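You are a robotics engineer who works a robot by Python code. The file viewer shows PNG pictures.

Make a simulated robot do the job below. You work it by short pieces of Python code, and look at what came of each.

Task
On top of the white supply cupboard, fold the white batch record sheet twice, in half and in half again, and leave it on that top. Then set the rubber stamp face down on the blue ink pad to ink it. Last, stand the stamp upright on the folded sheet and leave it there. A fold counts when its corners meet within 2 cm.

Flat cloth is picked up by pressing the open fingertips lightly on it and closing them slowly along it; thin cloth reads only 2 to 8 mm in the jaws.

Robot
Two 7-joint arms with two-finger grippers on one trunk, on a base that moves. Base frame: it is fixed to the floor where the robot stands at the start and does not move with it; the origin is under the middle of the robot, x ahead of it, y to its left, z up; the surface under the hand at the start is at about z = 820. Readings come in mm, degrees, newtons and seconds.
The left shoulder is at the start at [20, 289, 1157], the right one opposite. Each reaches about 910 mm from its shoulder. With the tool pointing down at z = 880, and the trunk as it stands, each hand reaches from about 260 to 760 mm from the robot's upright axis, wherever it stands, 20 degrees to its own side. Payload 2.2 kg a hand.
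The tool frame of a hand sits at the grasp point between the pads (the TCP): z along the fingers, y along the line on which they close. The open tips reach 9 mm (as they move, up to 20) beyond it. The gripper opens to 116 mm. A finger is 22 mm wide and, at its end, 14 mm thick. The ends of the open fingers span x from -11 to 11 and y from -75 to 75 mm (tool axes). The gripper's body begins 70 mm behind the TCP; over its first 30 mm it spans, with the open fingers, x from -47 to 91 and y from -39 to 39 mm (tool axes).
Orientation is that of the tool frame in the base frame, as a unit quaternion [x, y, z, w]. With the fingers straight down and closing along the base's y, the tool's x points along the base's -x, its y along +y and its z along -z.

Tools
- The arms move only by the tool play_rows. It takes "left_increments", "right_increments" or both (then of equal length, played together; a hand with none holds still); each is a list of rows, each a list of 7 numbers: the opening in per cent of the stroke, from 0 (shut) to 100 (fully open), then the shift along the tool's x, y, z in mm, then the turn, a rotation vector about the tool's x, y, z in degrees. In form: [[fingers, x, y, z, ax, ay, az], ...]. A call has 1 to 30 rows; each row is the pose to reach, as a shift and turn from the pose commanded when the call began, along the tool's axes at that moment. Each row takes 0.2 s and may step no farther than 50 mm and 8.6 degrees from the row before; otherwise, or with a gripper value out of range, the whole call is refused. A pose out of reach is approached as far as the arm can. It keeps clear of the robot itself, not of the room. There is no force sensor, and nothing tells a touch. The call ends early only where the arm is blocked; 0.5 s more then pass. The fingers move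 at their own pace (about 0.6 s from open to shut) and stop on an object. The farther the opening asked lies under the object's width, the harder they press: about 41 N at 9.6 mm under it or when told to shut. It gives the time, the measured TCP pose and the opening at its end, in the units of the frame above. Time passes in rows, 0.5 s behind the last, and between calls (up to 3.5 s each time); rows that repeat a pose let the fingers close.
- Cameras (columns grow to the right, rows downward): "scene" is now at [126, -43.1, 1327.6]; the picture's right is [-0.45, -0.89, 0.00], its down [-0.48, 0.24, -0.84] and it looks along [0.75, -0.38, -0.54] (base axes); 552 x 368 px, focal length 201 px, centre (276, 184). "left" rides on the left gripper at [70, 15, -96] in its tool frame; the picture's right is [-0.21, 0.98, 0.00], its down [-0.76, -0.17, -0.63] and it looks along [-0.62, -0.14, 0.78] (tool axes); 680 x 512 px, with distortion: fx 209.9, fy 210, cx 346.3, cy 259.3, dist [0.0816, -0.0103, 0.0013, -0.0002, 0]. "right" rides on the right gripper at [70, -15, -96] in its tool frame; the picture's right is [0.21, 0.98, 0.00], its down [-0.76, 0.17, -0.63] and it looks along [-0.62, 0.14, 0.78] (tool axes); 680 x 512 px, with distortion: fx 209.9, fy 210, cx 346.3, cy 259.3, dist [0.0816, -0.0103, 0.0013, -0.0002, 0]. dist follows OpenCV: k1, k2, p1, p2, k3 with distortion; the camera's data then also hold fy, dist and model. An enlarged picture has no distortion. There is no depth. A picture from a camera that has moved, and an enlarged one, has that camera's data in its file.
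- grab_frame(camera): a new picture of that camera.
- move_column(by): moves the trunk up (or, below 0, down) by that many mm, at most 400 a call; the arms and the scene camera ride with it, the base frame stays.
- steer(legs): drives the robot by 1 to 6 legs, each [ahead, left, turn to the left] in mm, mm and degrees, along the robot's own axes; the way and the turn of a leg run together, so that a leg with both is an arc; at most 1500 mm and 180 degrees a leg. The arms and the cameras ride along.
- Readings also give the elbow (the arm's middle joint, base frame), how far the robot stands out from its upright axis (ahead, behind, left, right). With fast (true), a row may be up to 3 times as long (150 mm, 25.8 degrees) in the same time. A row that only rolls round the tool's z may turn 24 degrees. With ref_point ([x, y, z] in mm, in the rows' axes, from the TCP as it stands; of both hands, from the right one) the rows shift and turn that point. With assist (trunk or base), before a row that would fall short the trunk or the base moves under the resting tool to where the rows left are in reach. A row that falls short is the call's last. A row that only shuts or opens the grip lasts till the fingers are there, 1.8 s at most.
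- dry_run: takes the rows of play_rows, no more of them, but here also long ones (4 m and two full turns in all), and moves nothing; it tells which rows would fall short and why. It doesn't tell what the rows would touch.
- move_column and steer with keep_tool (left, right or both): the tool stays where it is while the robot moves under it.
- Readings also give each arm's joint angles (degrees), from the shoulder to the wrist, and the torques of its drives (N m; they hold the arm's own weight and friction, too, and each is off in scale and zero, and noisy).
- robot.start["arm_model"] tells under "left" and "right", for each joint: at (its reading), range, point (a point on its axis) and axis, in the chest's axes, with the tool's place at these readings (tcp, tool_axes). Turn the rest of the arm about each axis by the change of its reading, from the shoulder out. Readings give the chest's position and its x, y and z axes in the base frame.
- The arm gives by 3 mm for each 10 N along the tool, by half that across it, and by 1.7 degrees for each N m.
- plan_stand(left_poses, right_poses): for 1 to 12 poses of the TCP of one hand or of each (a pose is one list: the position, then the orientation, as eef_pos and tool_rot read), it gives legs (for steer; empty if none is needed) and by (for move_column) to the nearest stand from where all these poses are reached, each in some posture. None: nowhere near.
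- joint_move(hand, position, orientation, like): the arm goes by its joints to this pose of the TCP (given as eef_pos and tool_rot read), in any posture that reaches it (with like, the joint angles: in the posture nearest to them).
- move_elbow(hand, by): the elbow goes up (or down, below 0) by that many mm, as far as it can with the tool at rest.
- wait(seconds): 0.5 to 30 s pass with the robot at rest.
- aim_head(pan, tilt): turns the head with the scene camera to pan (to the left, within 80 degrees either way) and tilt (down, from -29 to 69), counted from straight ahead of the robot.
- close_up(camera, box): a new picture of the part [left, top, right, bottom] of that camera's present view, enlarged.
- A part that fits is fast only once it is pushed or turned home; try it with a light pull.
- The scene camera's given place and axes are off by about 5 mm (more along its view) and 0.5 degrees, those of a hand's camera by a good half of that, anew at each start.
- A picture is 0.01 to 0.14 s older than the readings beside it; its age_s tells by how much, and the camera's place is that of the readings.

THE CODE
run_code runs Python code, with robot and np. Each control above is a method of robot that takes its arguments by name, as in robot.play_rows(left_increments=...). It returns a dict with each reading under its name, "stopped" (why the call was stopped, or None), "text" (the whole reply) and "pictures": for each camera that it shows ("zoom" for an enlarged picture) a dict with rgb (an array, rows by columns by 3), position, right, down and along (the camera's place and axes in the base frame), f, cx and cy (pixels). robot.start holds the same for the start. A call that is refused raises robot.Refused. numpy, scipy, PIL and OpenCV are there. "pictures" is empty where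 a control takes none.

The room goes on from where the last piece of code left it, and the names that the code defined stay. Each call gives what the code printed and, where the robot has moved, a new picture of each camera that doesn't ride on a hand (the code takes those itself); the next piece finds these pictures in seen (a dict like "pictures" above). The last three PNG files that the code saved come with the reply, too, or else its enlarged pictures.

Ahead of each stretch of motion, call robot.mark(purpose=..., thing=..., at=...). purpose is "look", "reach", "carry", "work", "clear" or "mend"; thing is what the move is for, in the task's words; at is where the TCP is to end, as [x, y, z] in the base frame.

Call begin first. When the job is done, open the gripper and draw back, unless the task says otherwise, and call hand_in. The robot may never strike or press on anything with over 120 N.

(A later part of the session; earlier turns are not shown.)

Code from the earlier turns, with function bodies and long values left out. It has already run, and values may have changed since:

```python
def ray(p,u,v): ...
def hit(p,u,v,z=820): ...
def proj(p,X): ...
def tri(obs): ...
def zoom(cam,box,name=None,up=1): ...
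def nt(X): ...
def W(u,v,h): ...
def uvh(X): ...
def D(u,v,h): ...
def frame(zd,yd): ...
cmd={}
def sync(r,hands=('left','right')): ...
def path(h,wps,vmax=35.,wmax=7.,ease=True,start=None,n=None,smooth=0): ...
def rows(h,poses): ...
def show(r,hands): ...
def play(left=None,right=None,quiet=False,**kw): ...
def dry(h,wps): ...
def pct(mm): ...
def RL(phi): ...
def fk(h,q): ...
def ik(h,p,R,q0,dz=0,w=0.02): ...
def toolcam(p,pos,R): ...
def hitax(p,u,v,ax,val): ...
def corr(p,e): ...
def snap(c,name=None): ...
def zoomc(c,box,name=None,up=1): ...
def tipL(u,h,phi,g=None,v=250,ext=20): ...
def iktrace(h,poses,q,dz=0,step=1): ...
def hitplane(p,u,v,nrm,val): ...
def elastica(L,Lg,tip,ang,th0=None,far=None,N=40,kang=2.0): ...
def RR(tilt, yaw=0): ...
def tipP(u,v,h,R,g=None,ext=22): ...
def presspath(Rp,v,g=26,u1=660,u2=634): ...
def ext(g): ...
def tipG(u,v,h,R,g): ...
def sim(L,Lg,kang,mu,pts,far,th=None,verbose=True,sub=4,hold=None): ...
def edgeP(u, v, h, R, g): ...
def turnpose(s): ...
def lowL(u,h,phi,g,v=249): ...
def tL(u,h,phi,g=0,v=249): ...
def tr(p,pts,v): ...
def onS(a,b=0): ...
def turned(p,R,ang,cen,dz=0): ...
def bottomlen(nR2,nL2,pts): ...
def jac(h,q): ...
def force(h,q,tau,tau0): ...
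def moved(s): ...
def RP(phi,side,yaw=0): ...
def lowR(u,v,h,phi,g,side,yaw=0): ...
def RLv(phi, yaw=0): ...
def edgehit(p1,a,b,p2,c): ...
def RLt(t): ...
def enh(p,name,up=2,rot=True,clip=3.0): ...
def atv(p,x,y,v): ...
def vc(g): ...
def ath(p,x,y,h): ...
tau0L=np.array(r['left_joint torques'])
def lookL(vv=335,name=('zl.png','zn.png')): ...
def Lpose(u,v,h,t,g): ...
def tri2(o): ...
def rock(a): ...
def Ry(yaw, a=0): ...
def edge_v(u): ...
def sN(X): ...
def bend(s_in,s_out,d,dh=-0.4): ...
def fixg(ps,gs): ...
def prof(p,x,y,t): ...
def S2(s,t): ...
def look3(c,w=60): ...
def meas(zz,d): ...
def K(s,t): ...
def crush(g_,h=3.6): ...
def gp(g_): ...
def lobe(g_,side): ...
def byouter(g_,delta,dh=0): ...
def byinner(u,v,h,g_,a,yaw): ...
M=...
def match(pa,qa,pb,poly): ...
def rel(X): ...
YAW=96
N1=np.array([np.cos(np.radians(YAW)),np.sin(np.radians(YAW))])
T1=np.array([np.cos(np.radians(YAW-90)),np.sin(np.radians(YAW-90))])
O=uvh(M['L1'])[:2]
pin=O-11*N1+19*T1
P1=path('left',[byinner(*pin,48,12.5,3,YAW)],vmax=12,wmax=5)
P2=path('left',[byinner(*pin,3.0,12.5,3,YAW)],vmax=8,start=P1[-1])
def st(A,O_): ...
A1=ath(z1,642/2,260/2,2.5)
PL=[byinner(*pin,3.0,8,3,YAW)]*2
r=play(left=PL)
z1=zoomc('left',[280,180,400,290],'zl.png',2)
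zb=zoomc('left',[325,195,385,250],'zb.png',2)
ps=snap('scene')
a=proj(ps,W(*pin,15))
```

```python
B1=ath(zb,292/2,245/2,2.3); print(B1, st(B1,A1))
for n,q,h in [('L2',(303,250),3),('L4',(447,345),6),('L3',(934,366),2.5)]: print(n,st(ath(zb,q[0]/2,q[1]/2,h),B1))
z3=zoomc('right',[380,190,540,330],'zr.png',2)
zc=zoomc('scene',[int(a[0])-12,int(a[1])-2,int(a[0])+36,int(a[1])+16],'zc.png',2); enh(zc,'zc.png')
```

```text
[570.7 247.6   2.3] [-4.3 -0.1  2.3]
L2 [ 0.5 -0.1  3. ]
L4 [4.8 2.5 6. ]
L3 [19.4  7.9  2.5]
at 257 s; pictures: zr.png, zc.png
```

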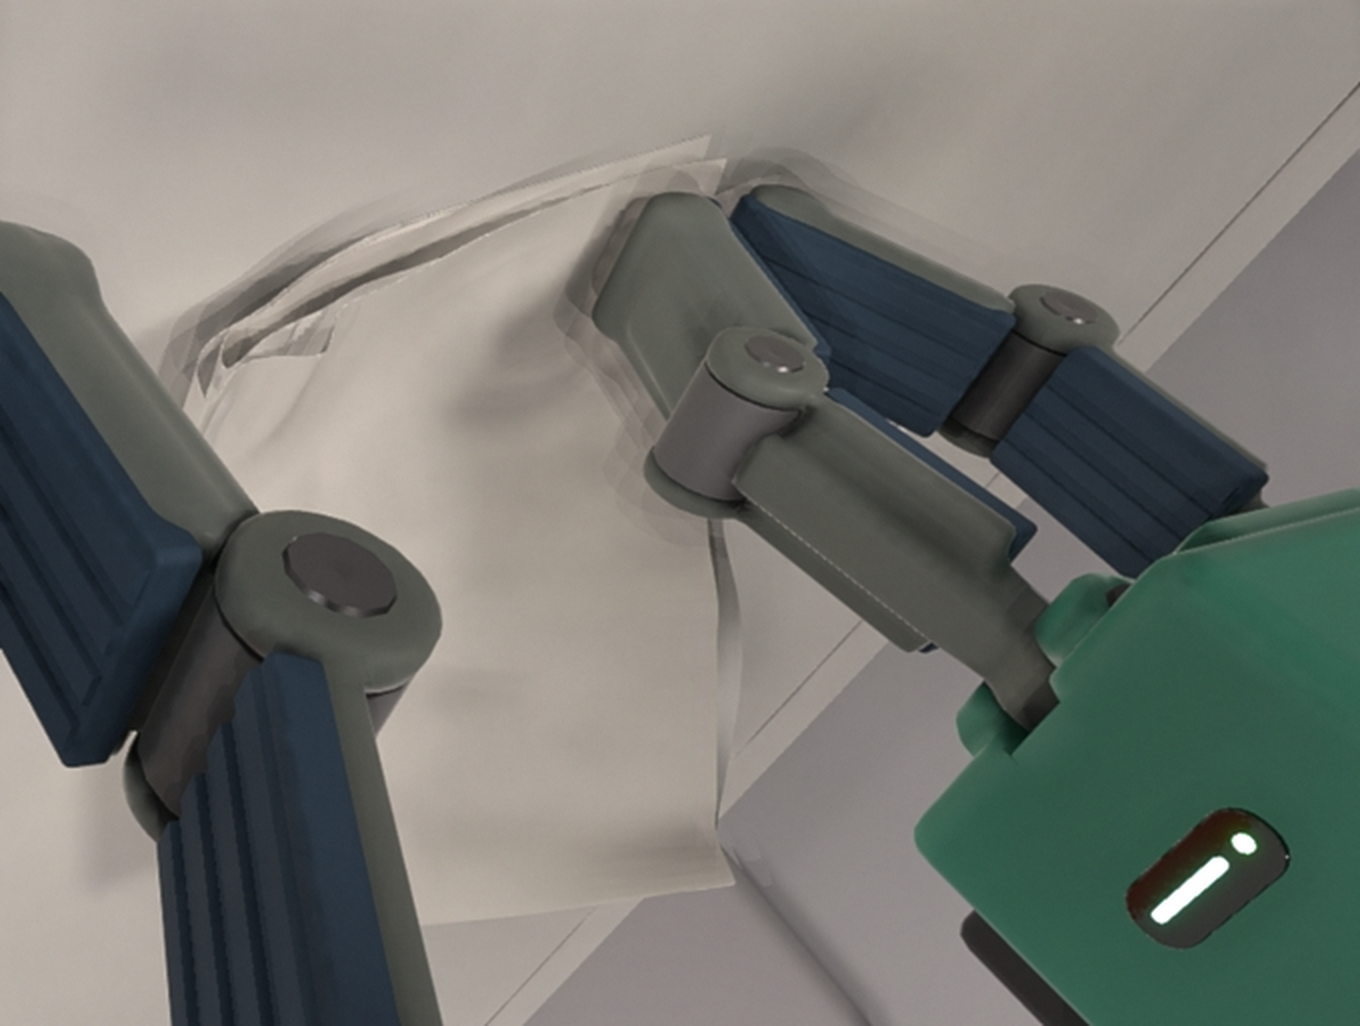

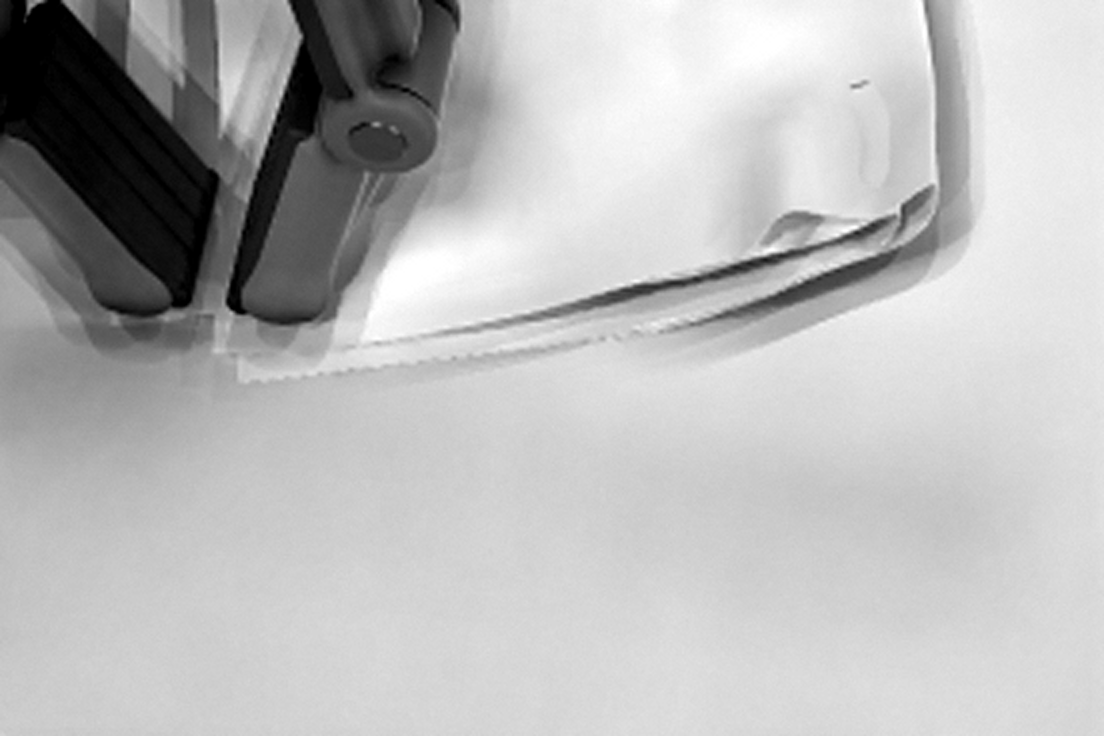

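```python
def bylobe(side,uv,h,g_,a,yaw=96):
    R=Ry(yaw,a); return (W(uv[0],uv[1],h+4)-R.apply(lobe(g_,side)),R,g_)
p,R,g_=cmd['left']; Lo=uvh(p+R.apply(lobe(g_,1))); print(Lo)
uo=Lo[:2]-1.0*N1
PL=[bylobe(1,uo,2.6,8,8),bylobe(1,uo,3.2,8,13)]+[bylobe(1,uo,3.2,g_,a) for g_,a in [(11.5,13),(15,12),(19,11),(23,10),(26.5,8),(26.5,6)]]
robot.mark(purpose='mend',thing='batch record sheet',at=[float(x) for x in PL[-1][0]])
r=play(left=PL)
print(force('left',r['left_joint angles'],r['left_joint torques'],tau0L))
def lk():
    z1=zoomc('left',[270,180,410,290],'zl.png',2)
    ps=snap('scene'); a=proj(ps,W(*(O-10*N1+15*T1),15))
    z2=zoomc('scene',[int(a[0])-22,int(a[1])-18,int(a[0])+34,int(a[1])+14],'zs.png',2)
    pr=snap('right'); a=proj(pr,W(*(O-30*N1+25*T1),15))
    z3=zoomc('right',[int(a[0])-70,int(a[1])-45,min(679,int(a[0])+70),int(a[1])+65],'zr.png',2)
    return z1,z2,z3
z1,z2,z3=lk()
```

```text
[588.9 264.3   6. ]
left uvh [589.6 244.7  24.2] err [-1.3 -0.4 -1.1] rot err 0.2 gap 29.7 elbow nt [ 404.2  404.1 1333.3] q [120.6, -0.4, 20.4, 98.6, -28.1, -24.6, 38.2] tau [23.88, 1.21, 0.36, -4.56, 0.01, 0.0, -0.31]
chest [129.3, 26.4, 1171.8] stopped None
[-3.  -6.7 -2.1]
at 259 s; pictures: scene, zl.png, zs.png, zr.png
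```

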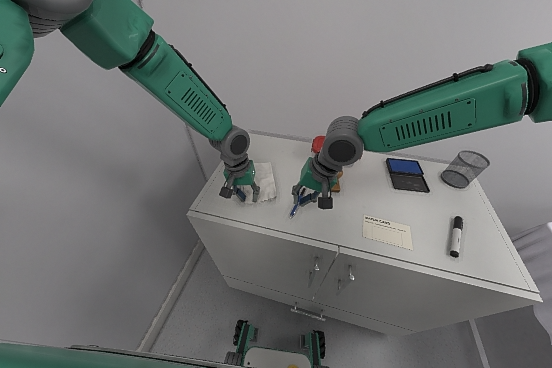

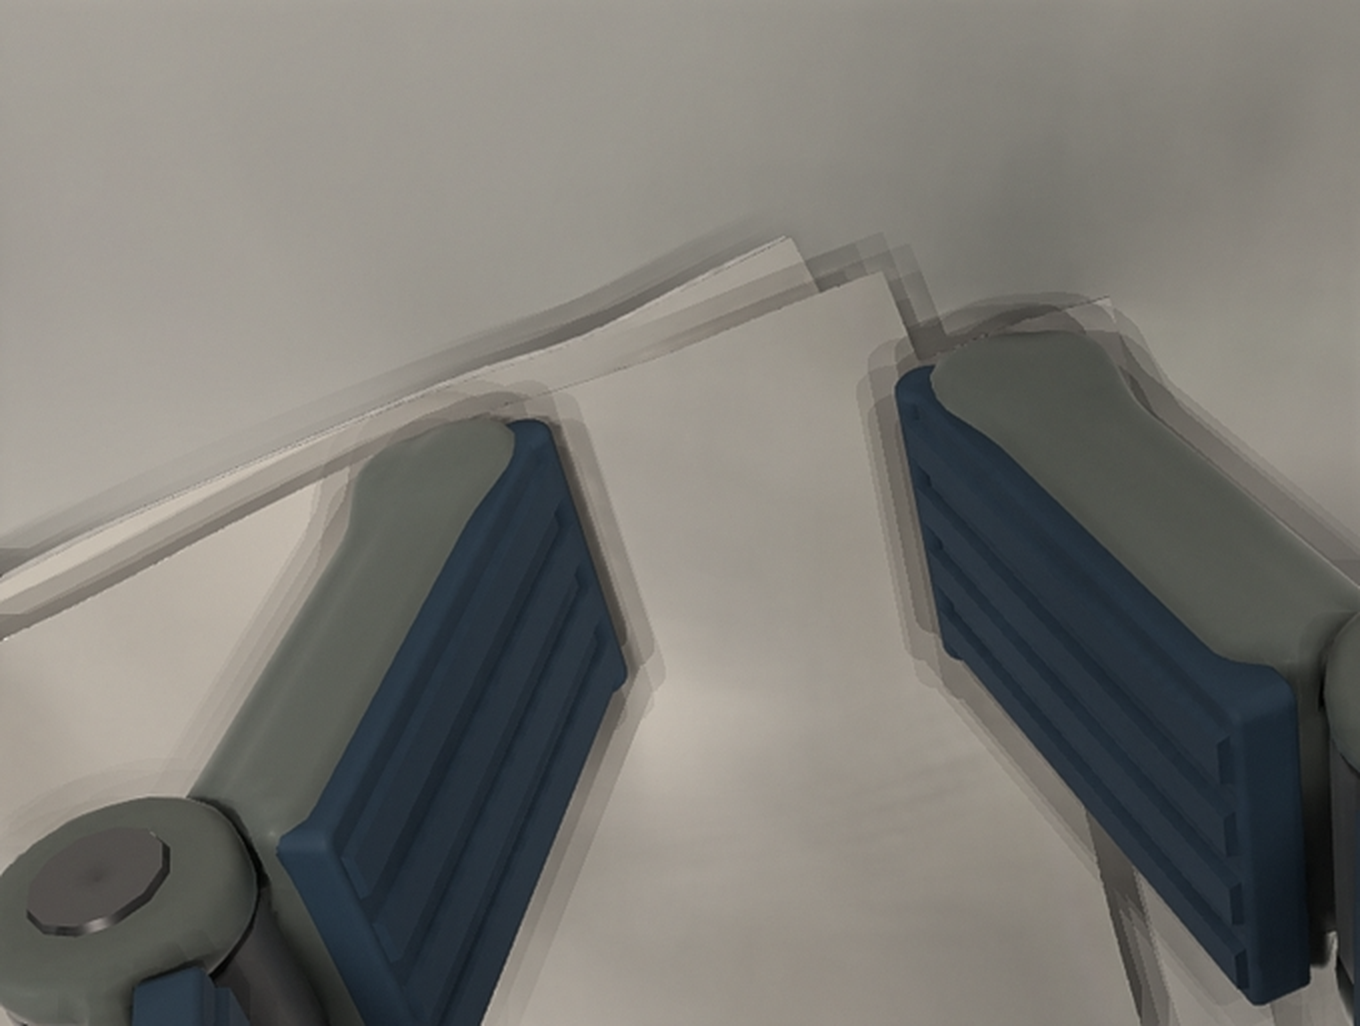

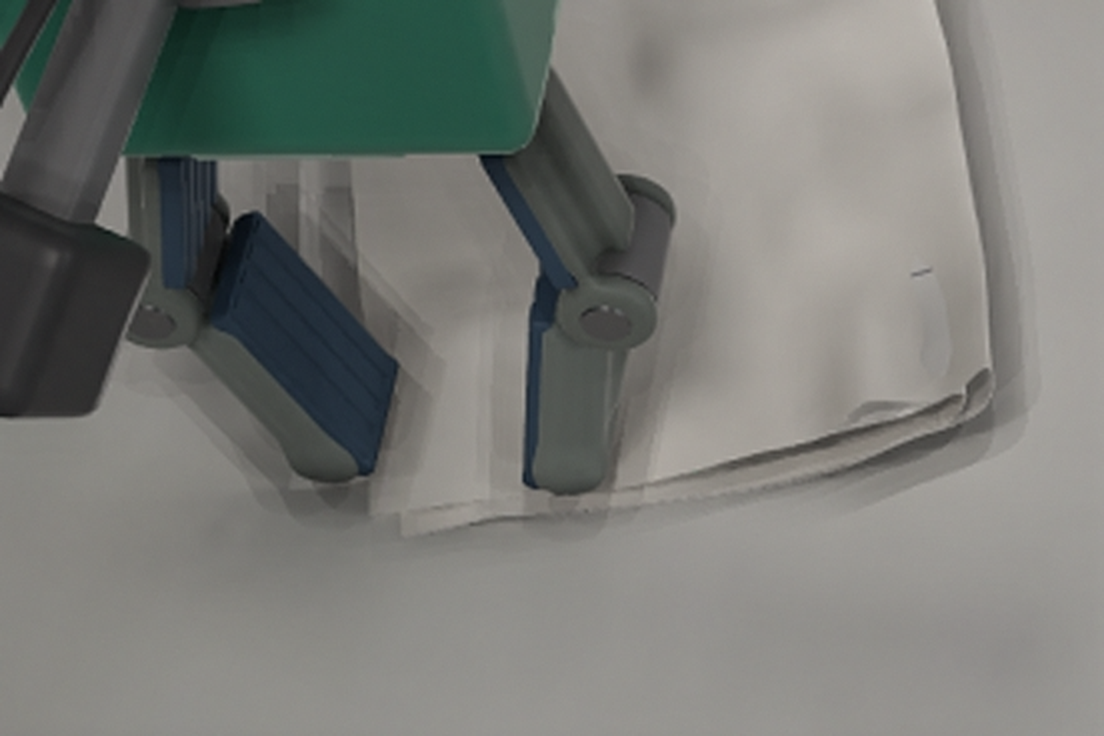

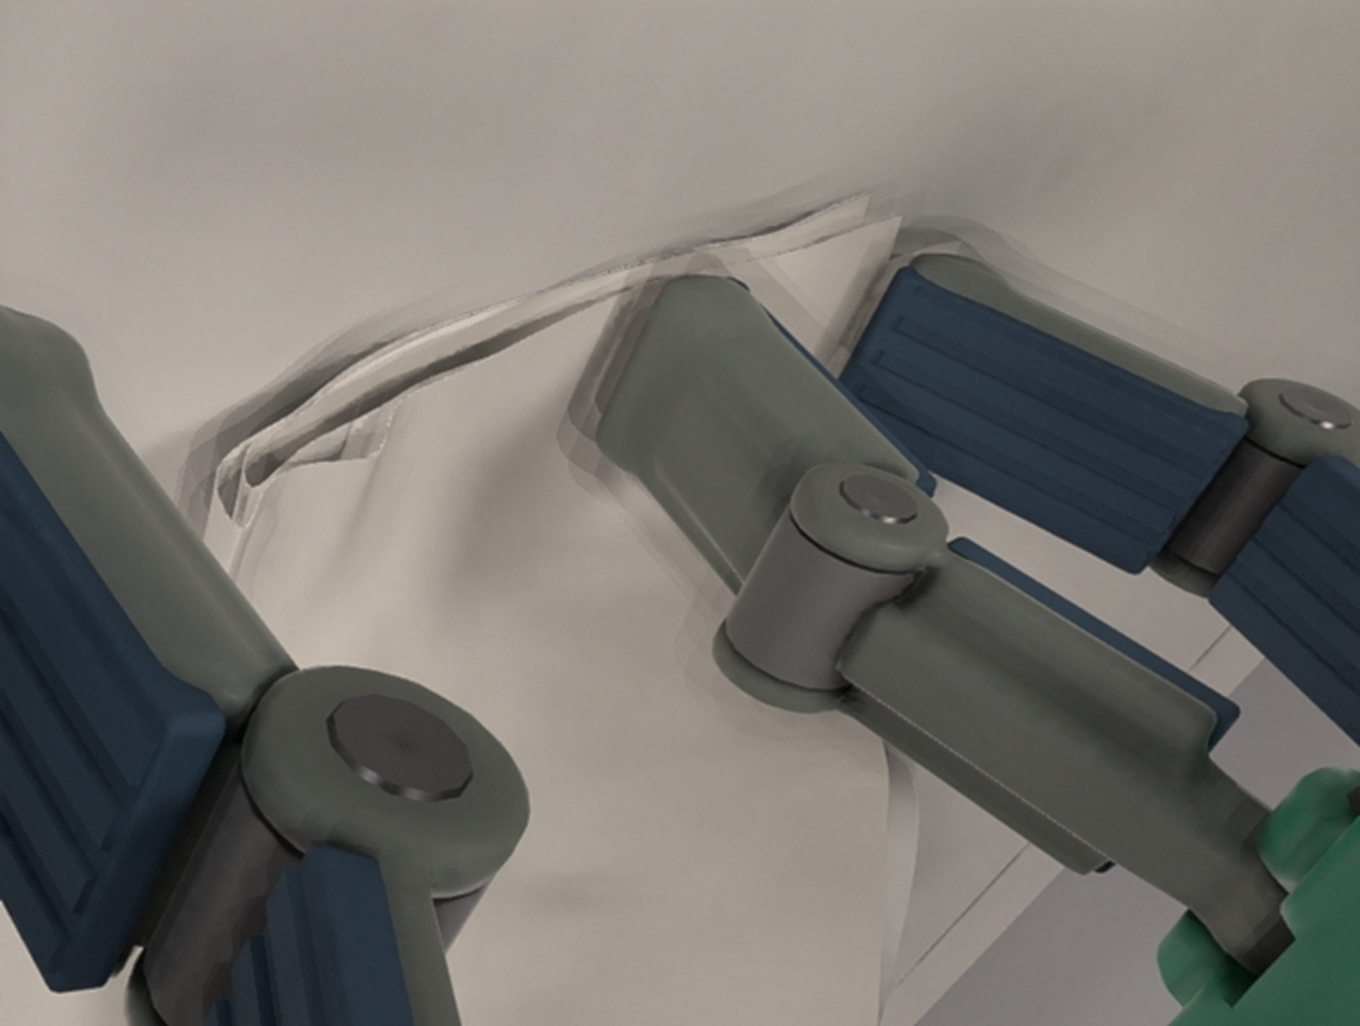

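```python
PL=[bylobe(1,uo,2.5,26.5,3.5),bylobe(1,uo,1.2,26.5,1.2),bylobe(1,uo,0.2,26.5,1.2),bylobe(1,uo,0.2,26.5,1.2)]
p,R,g_=PL[-1]; Li=uvh(p+R.apply(lobe(g_,-1))); print(Li); ui=Li[:2]; hi=Li[2]-4
PL+=[bylobe(-1,ui-0.6*N1,hi,22.5,1.2)]*2
r=play(left=PL)
print(force('left',r['left_joint angles'],r['left_joint torques'],tau0L))
z1,z2,z3=lk()
```

```text
[593.2 223.3   5. ]
left uvh [591.4 238.3  24. ] err [ 0.1 -2.4  3.5] rot err 0.2 gap 23.5 elbow nt [ 405.5  374.2 1331.1] q [121.1, -4.9, 19.6, 96.8, -28.9, -27.6, 42.1] tau [19.19, 0.7, 0.12, -3.61, -0.01, 0.66, -0.31]
chest [128.8, 26.7, 1169.6] stopped None
[-5.8 -4.1  9.6]
at 261 s; pictures: scene, zl.png, zs.png, zr.png
```

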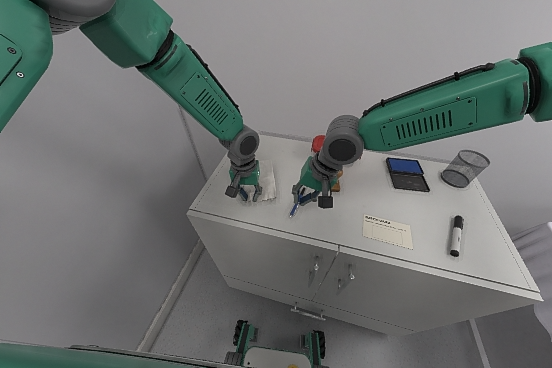

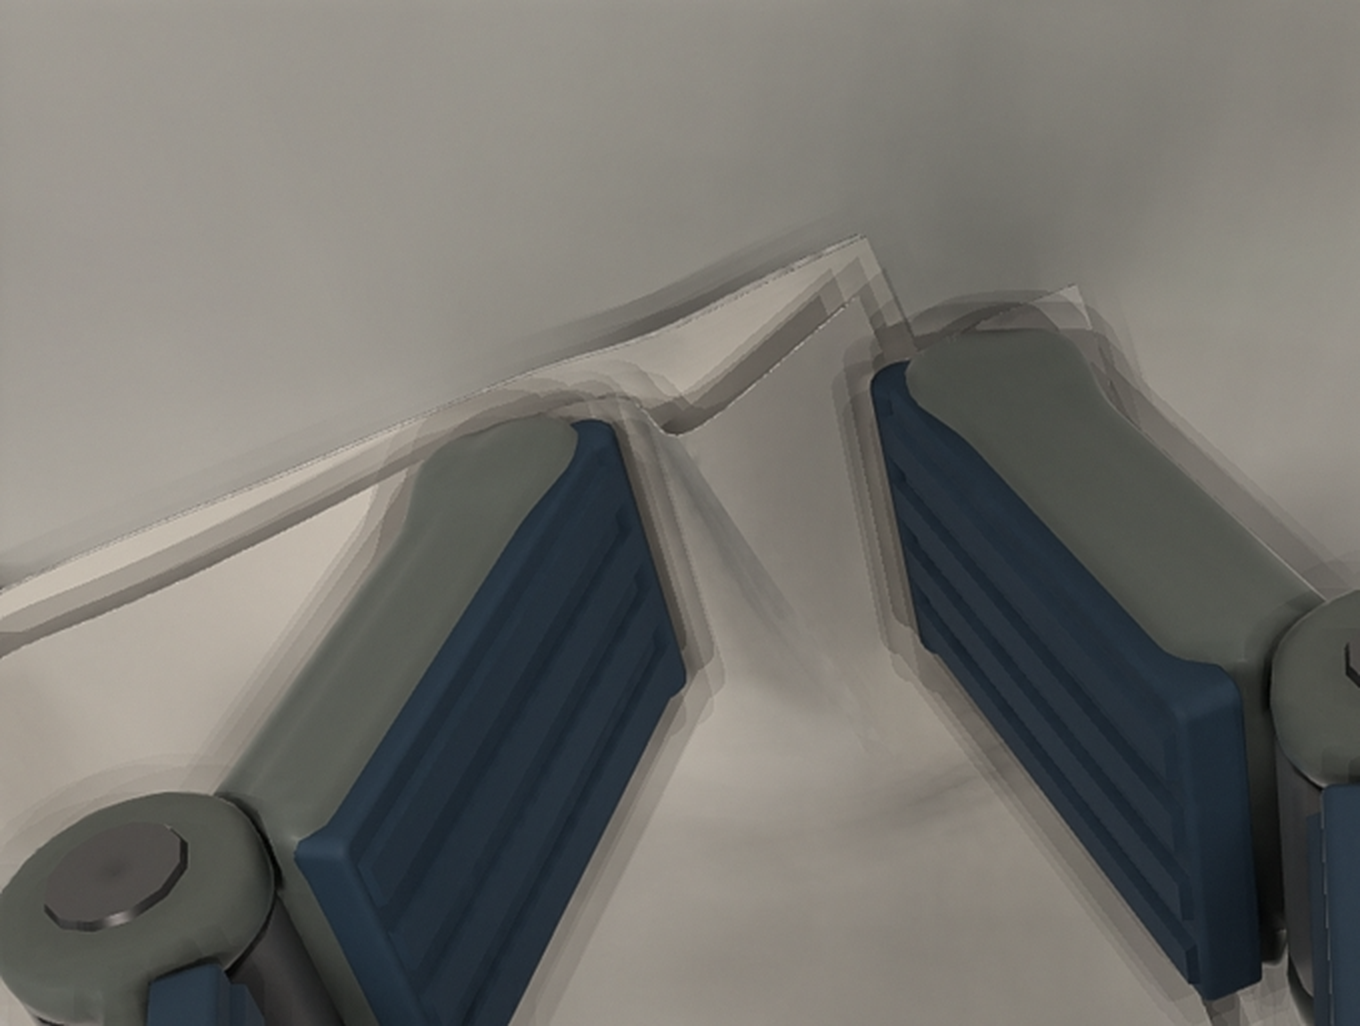

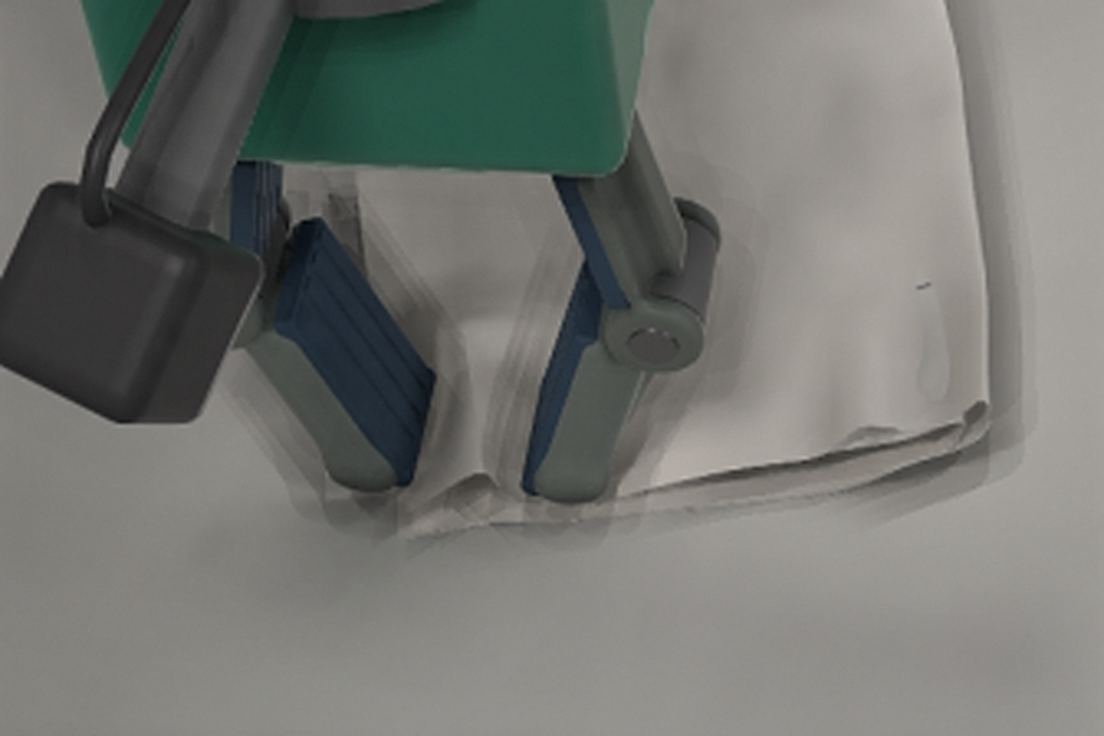

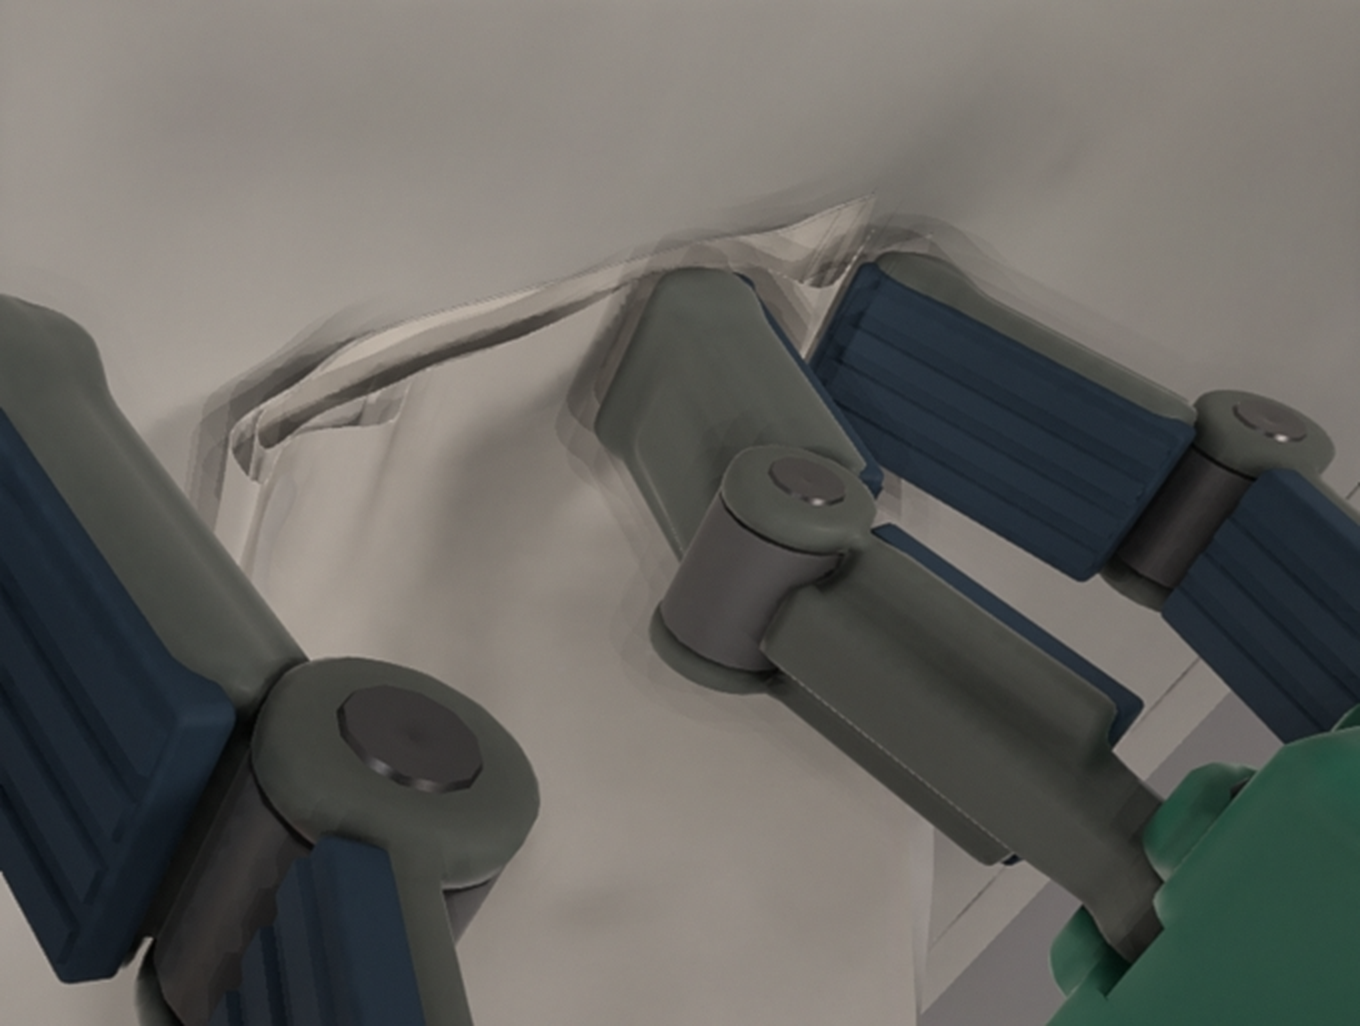

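```python
B1=ath(z1,863/2,235/2,2.3); print(B1)
for n,q,h in [('L4',(860,292),6),('L3',(1076,285),2.5)]: print(n,st(ath(z1,q[0]/2,q[1]/2,h),B1))
X,e_=tri([(z1,675/2,434/2),(z2,486/2,474/2),(z3,818/2,287/2)]); print('crest',st(uvh(X),B1),e_)
zc=zoomc('scene',[int(proj(snap('scene'),W(*B1))[0])-12,int(proj(snap('scene'),W(*B1))[1])-14,int(proj(snap('scene'),W(*B1))[0])+18,int(proj(snap('scene'),W(*B1))[1])+6],'zc.png',2); enh(zc,'zc.png')
zb=zoomc('left',[320,195,390,250],'zb.png',2); enh(zb,'zb.png')
```

```text
[573.3 248.    2.3]
L4 [-0.6  2.   6. ]
L3 [12.8  6.   2.5]
crest [-13.5   5.6  11.5] [0.8, 1.0, 0.3]
at 261 s; pictures: zc.png, zb.png
```

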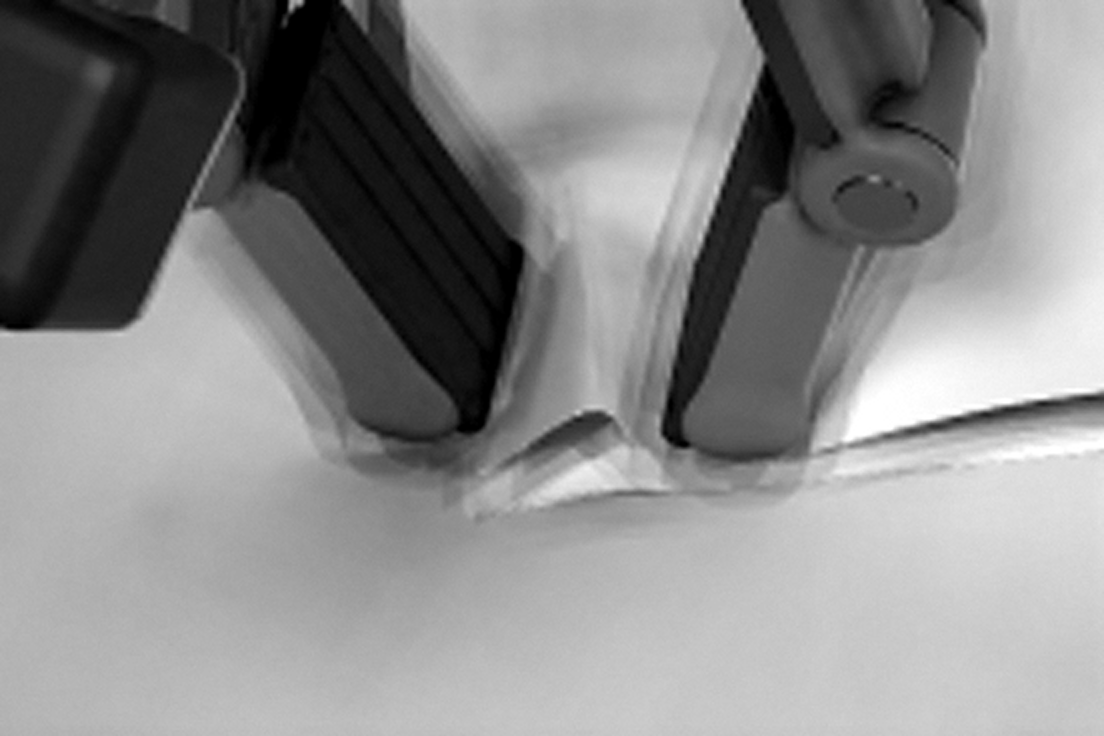

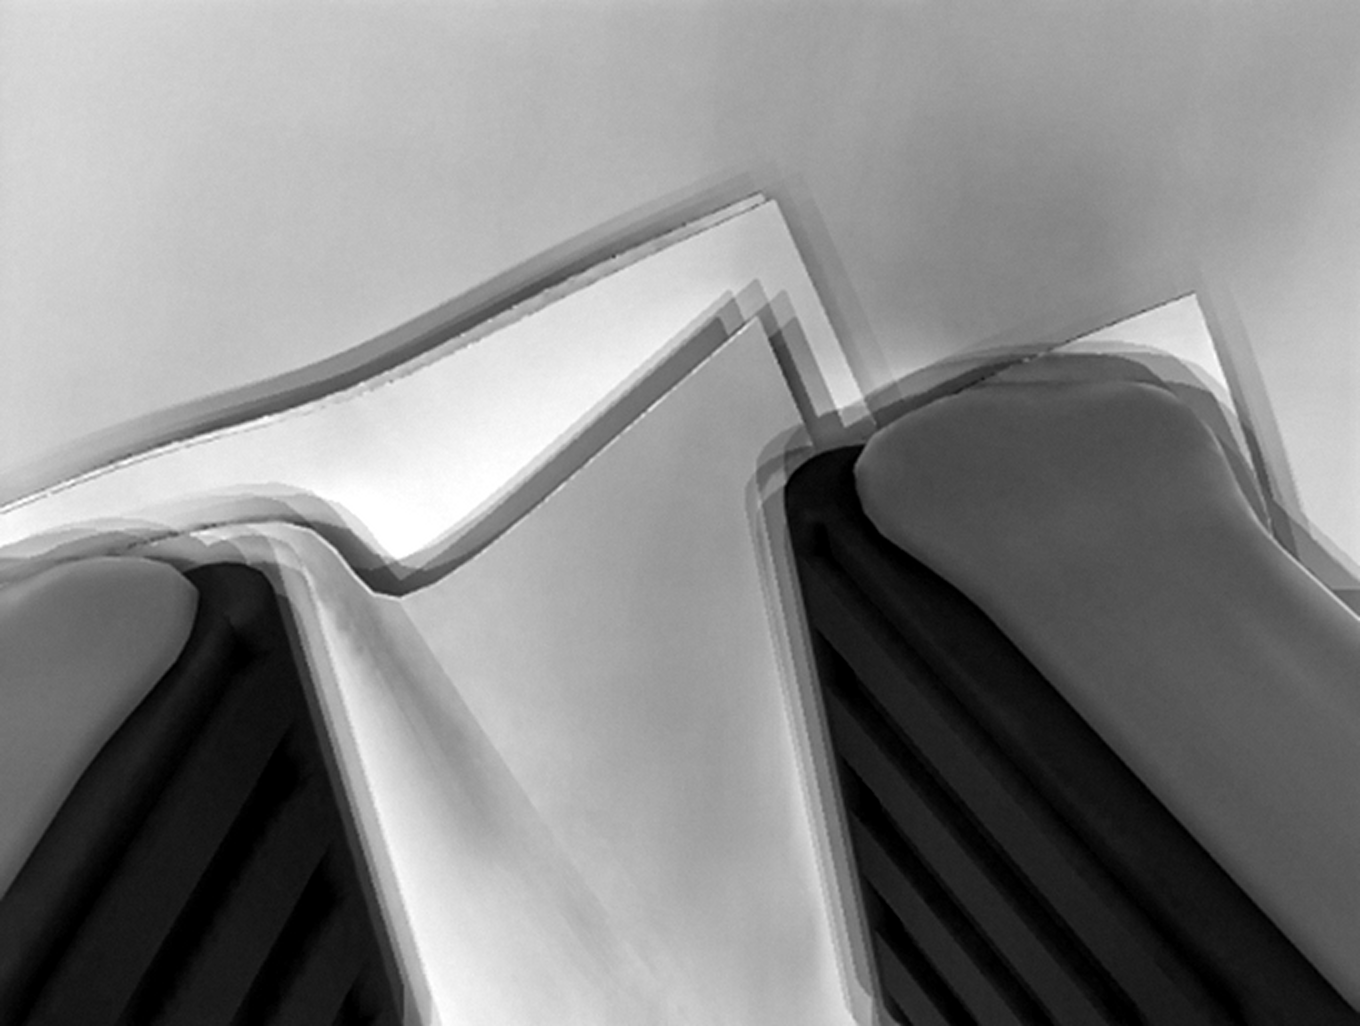

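```python
PL=[bylobe(-1,ui-d*N1,hi,g_,1.2) for d,g_ in [(0.8,19),(1.0,15.5),(1.2,12),(1.2,12)]]
r=play(left=PL)
print(force('left',r['left_joint angles'],r['left_joint torques'],tau0L))
z1,z2,z3=lk()
```

```text
left uvh [592.5 232.3  22.7] err [ 0.4 -1.7  3.2] rot err 0.3 gap 14.2 elbow nt [ 403.5  371.5 1329.2] q [120.9, -5.7, 19.9, 96.1, -28.5, -28.1, 42.5] tau [18.17, 1.68, -0.37, -2.36, -0.09, 0.22, -0.3]
chest [128.8, 26.6, 1169.6] stopped None
[-4.2 -5.5 10.4]
at 263 s; pictures: scene, zl.png, zs.png, zr.png
```

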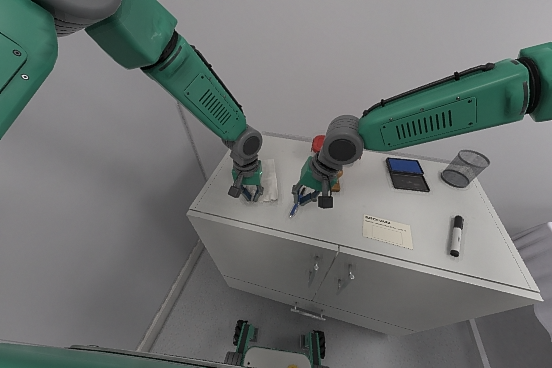

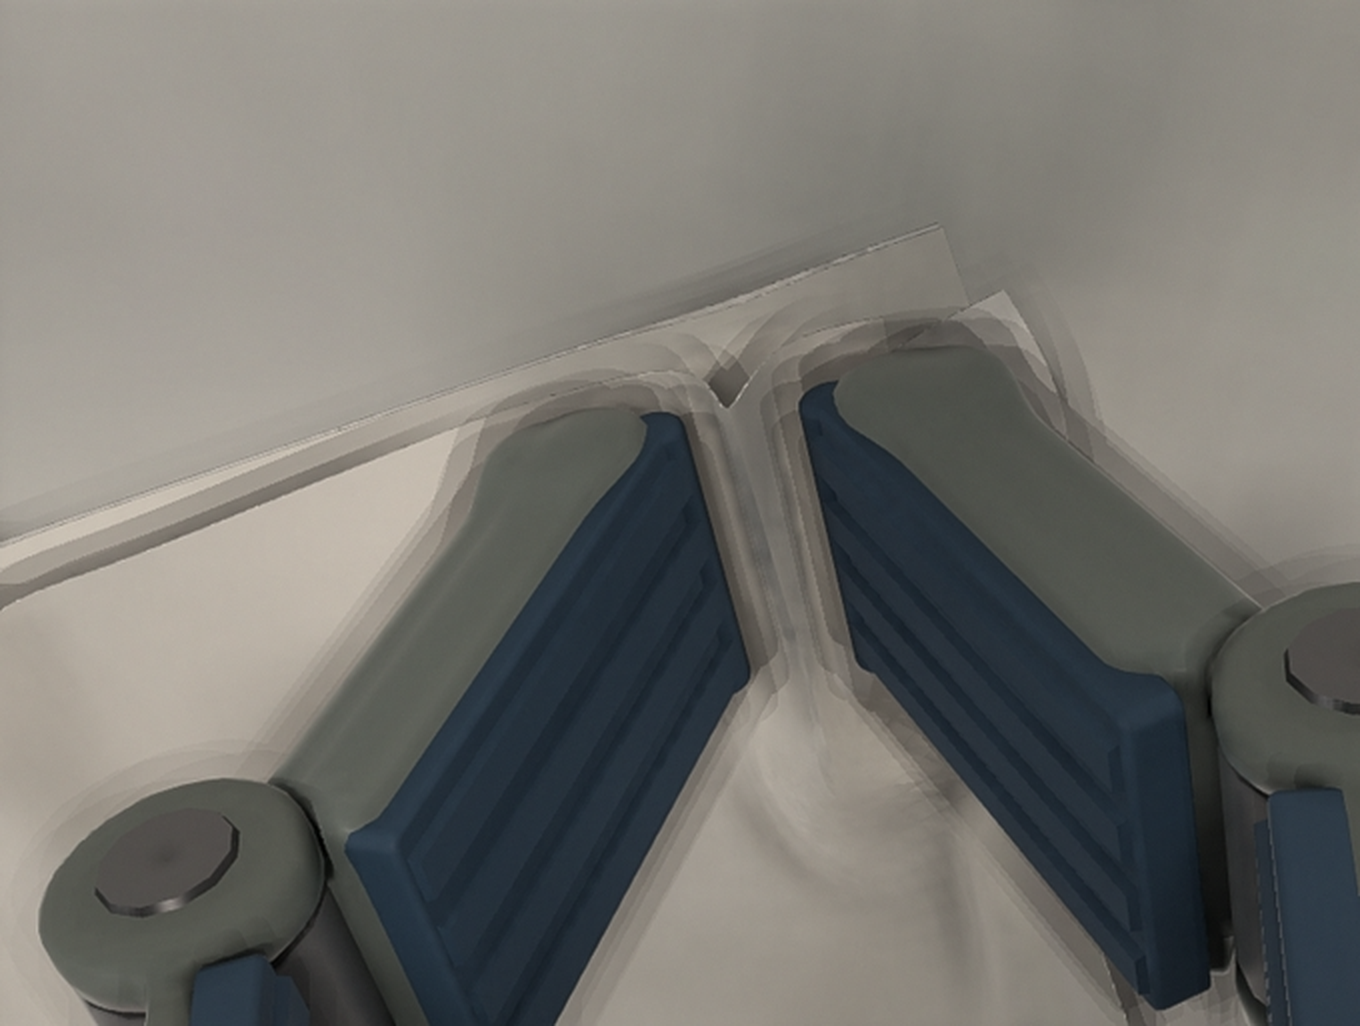

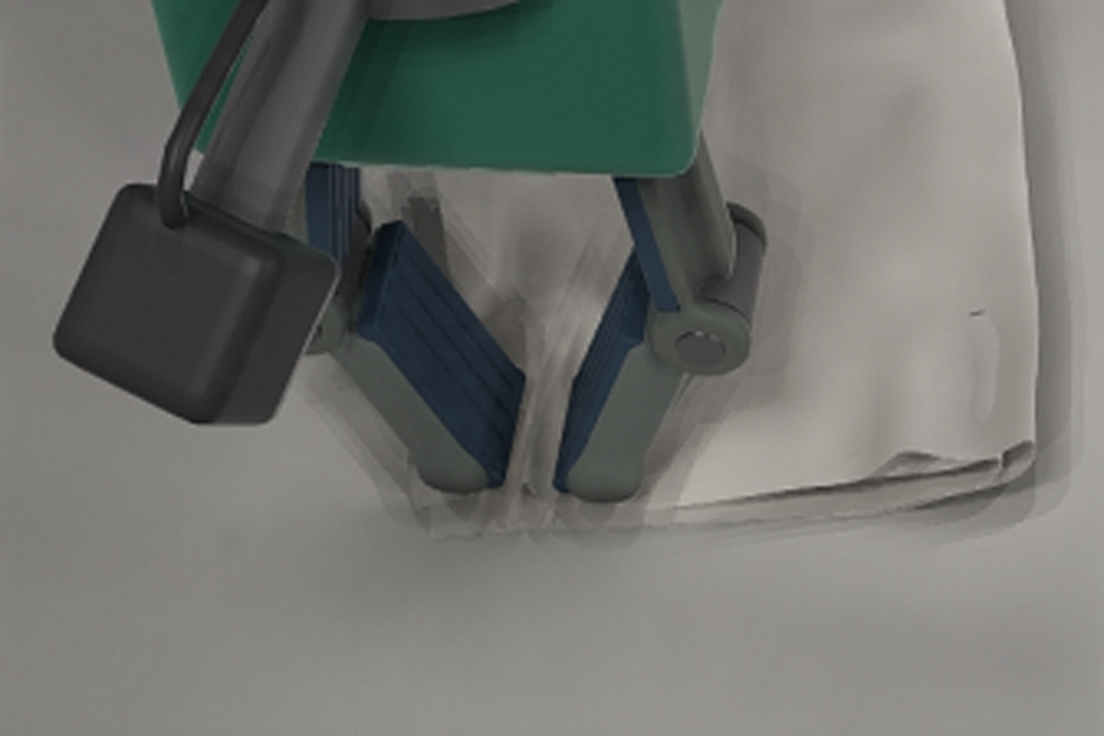

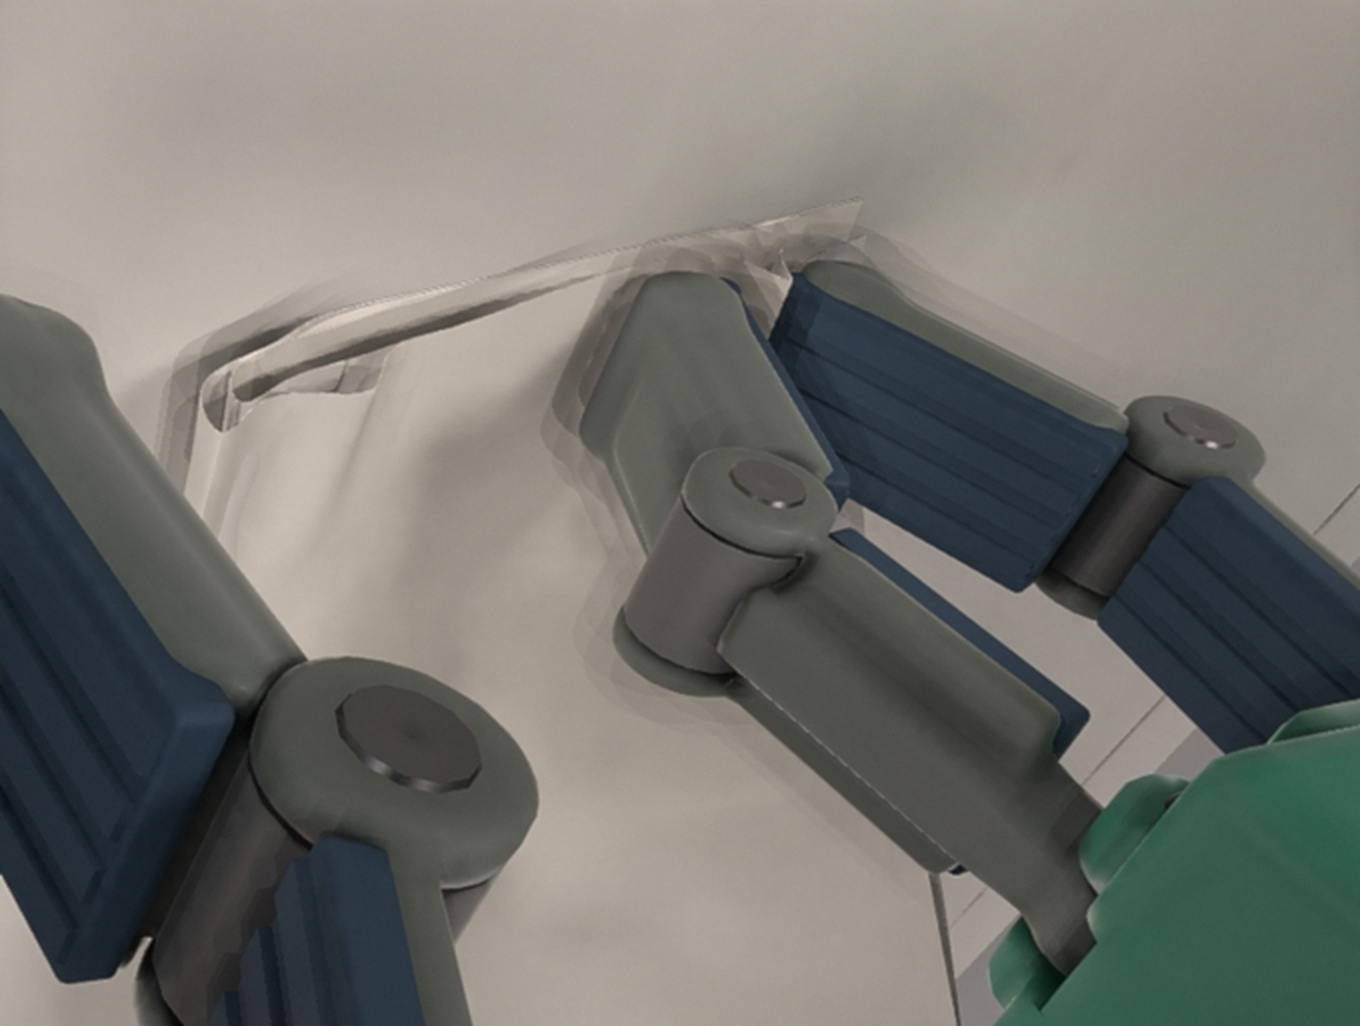

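```python
zb=zoomc('left',[325,195,395,290],'zb.png',2); enh(zb,'zb.png')
B1=ath(z1,939/2,224/2,2.3); print(B1)
print('L3',st(ath(z1,1004/2,290/2,2.5),B1),'L4?',st(ath(z1,905/2,318/2,4),B1))
a=proj(snap('scene'),W(*B1))
zc=zoomc('scene',[int(a[0])-8,int(a[1])-18,int(a[0])+22,int(a[1])+4],'zc.png',2); enh(zc,'zc.png')
zd=zoomc('right',[440,220,500,270],'zd.png',2); enh(zd,'zd.png')
```

```text
[572.4 246.5   2.3]
L3 [3.4 5.2 2.5] L4? [-3.   5.1  4. ]
at 263 s; pictures: zb.png, zc.png, zd.png
```

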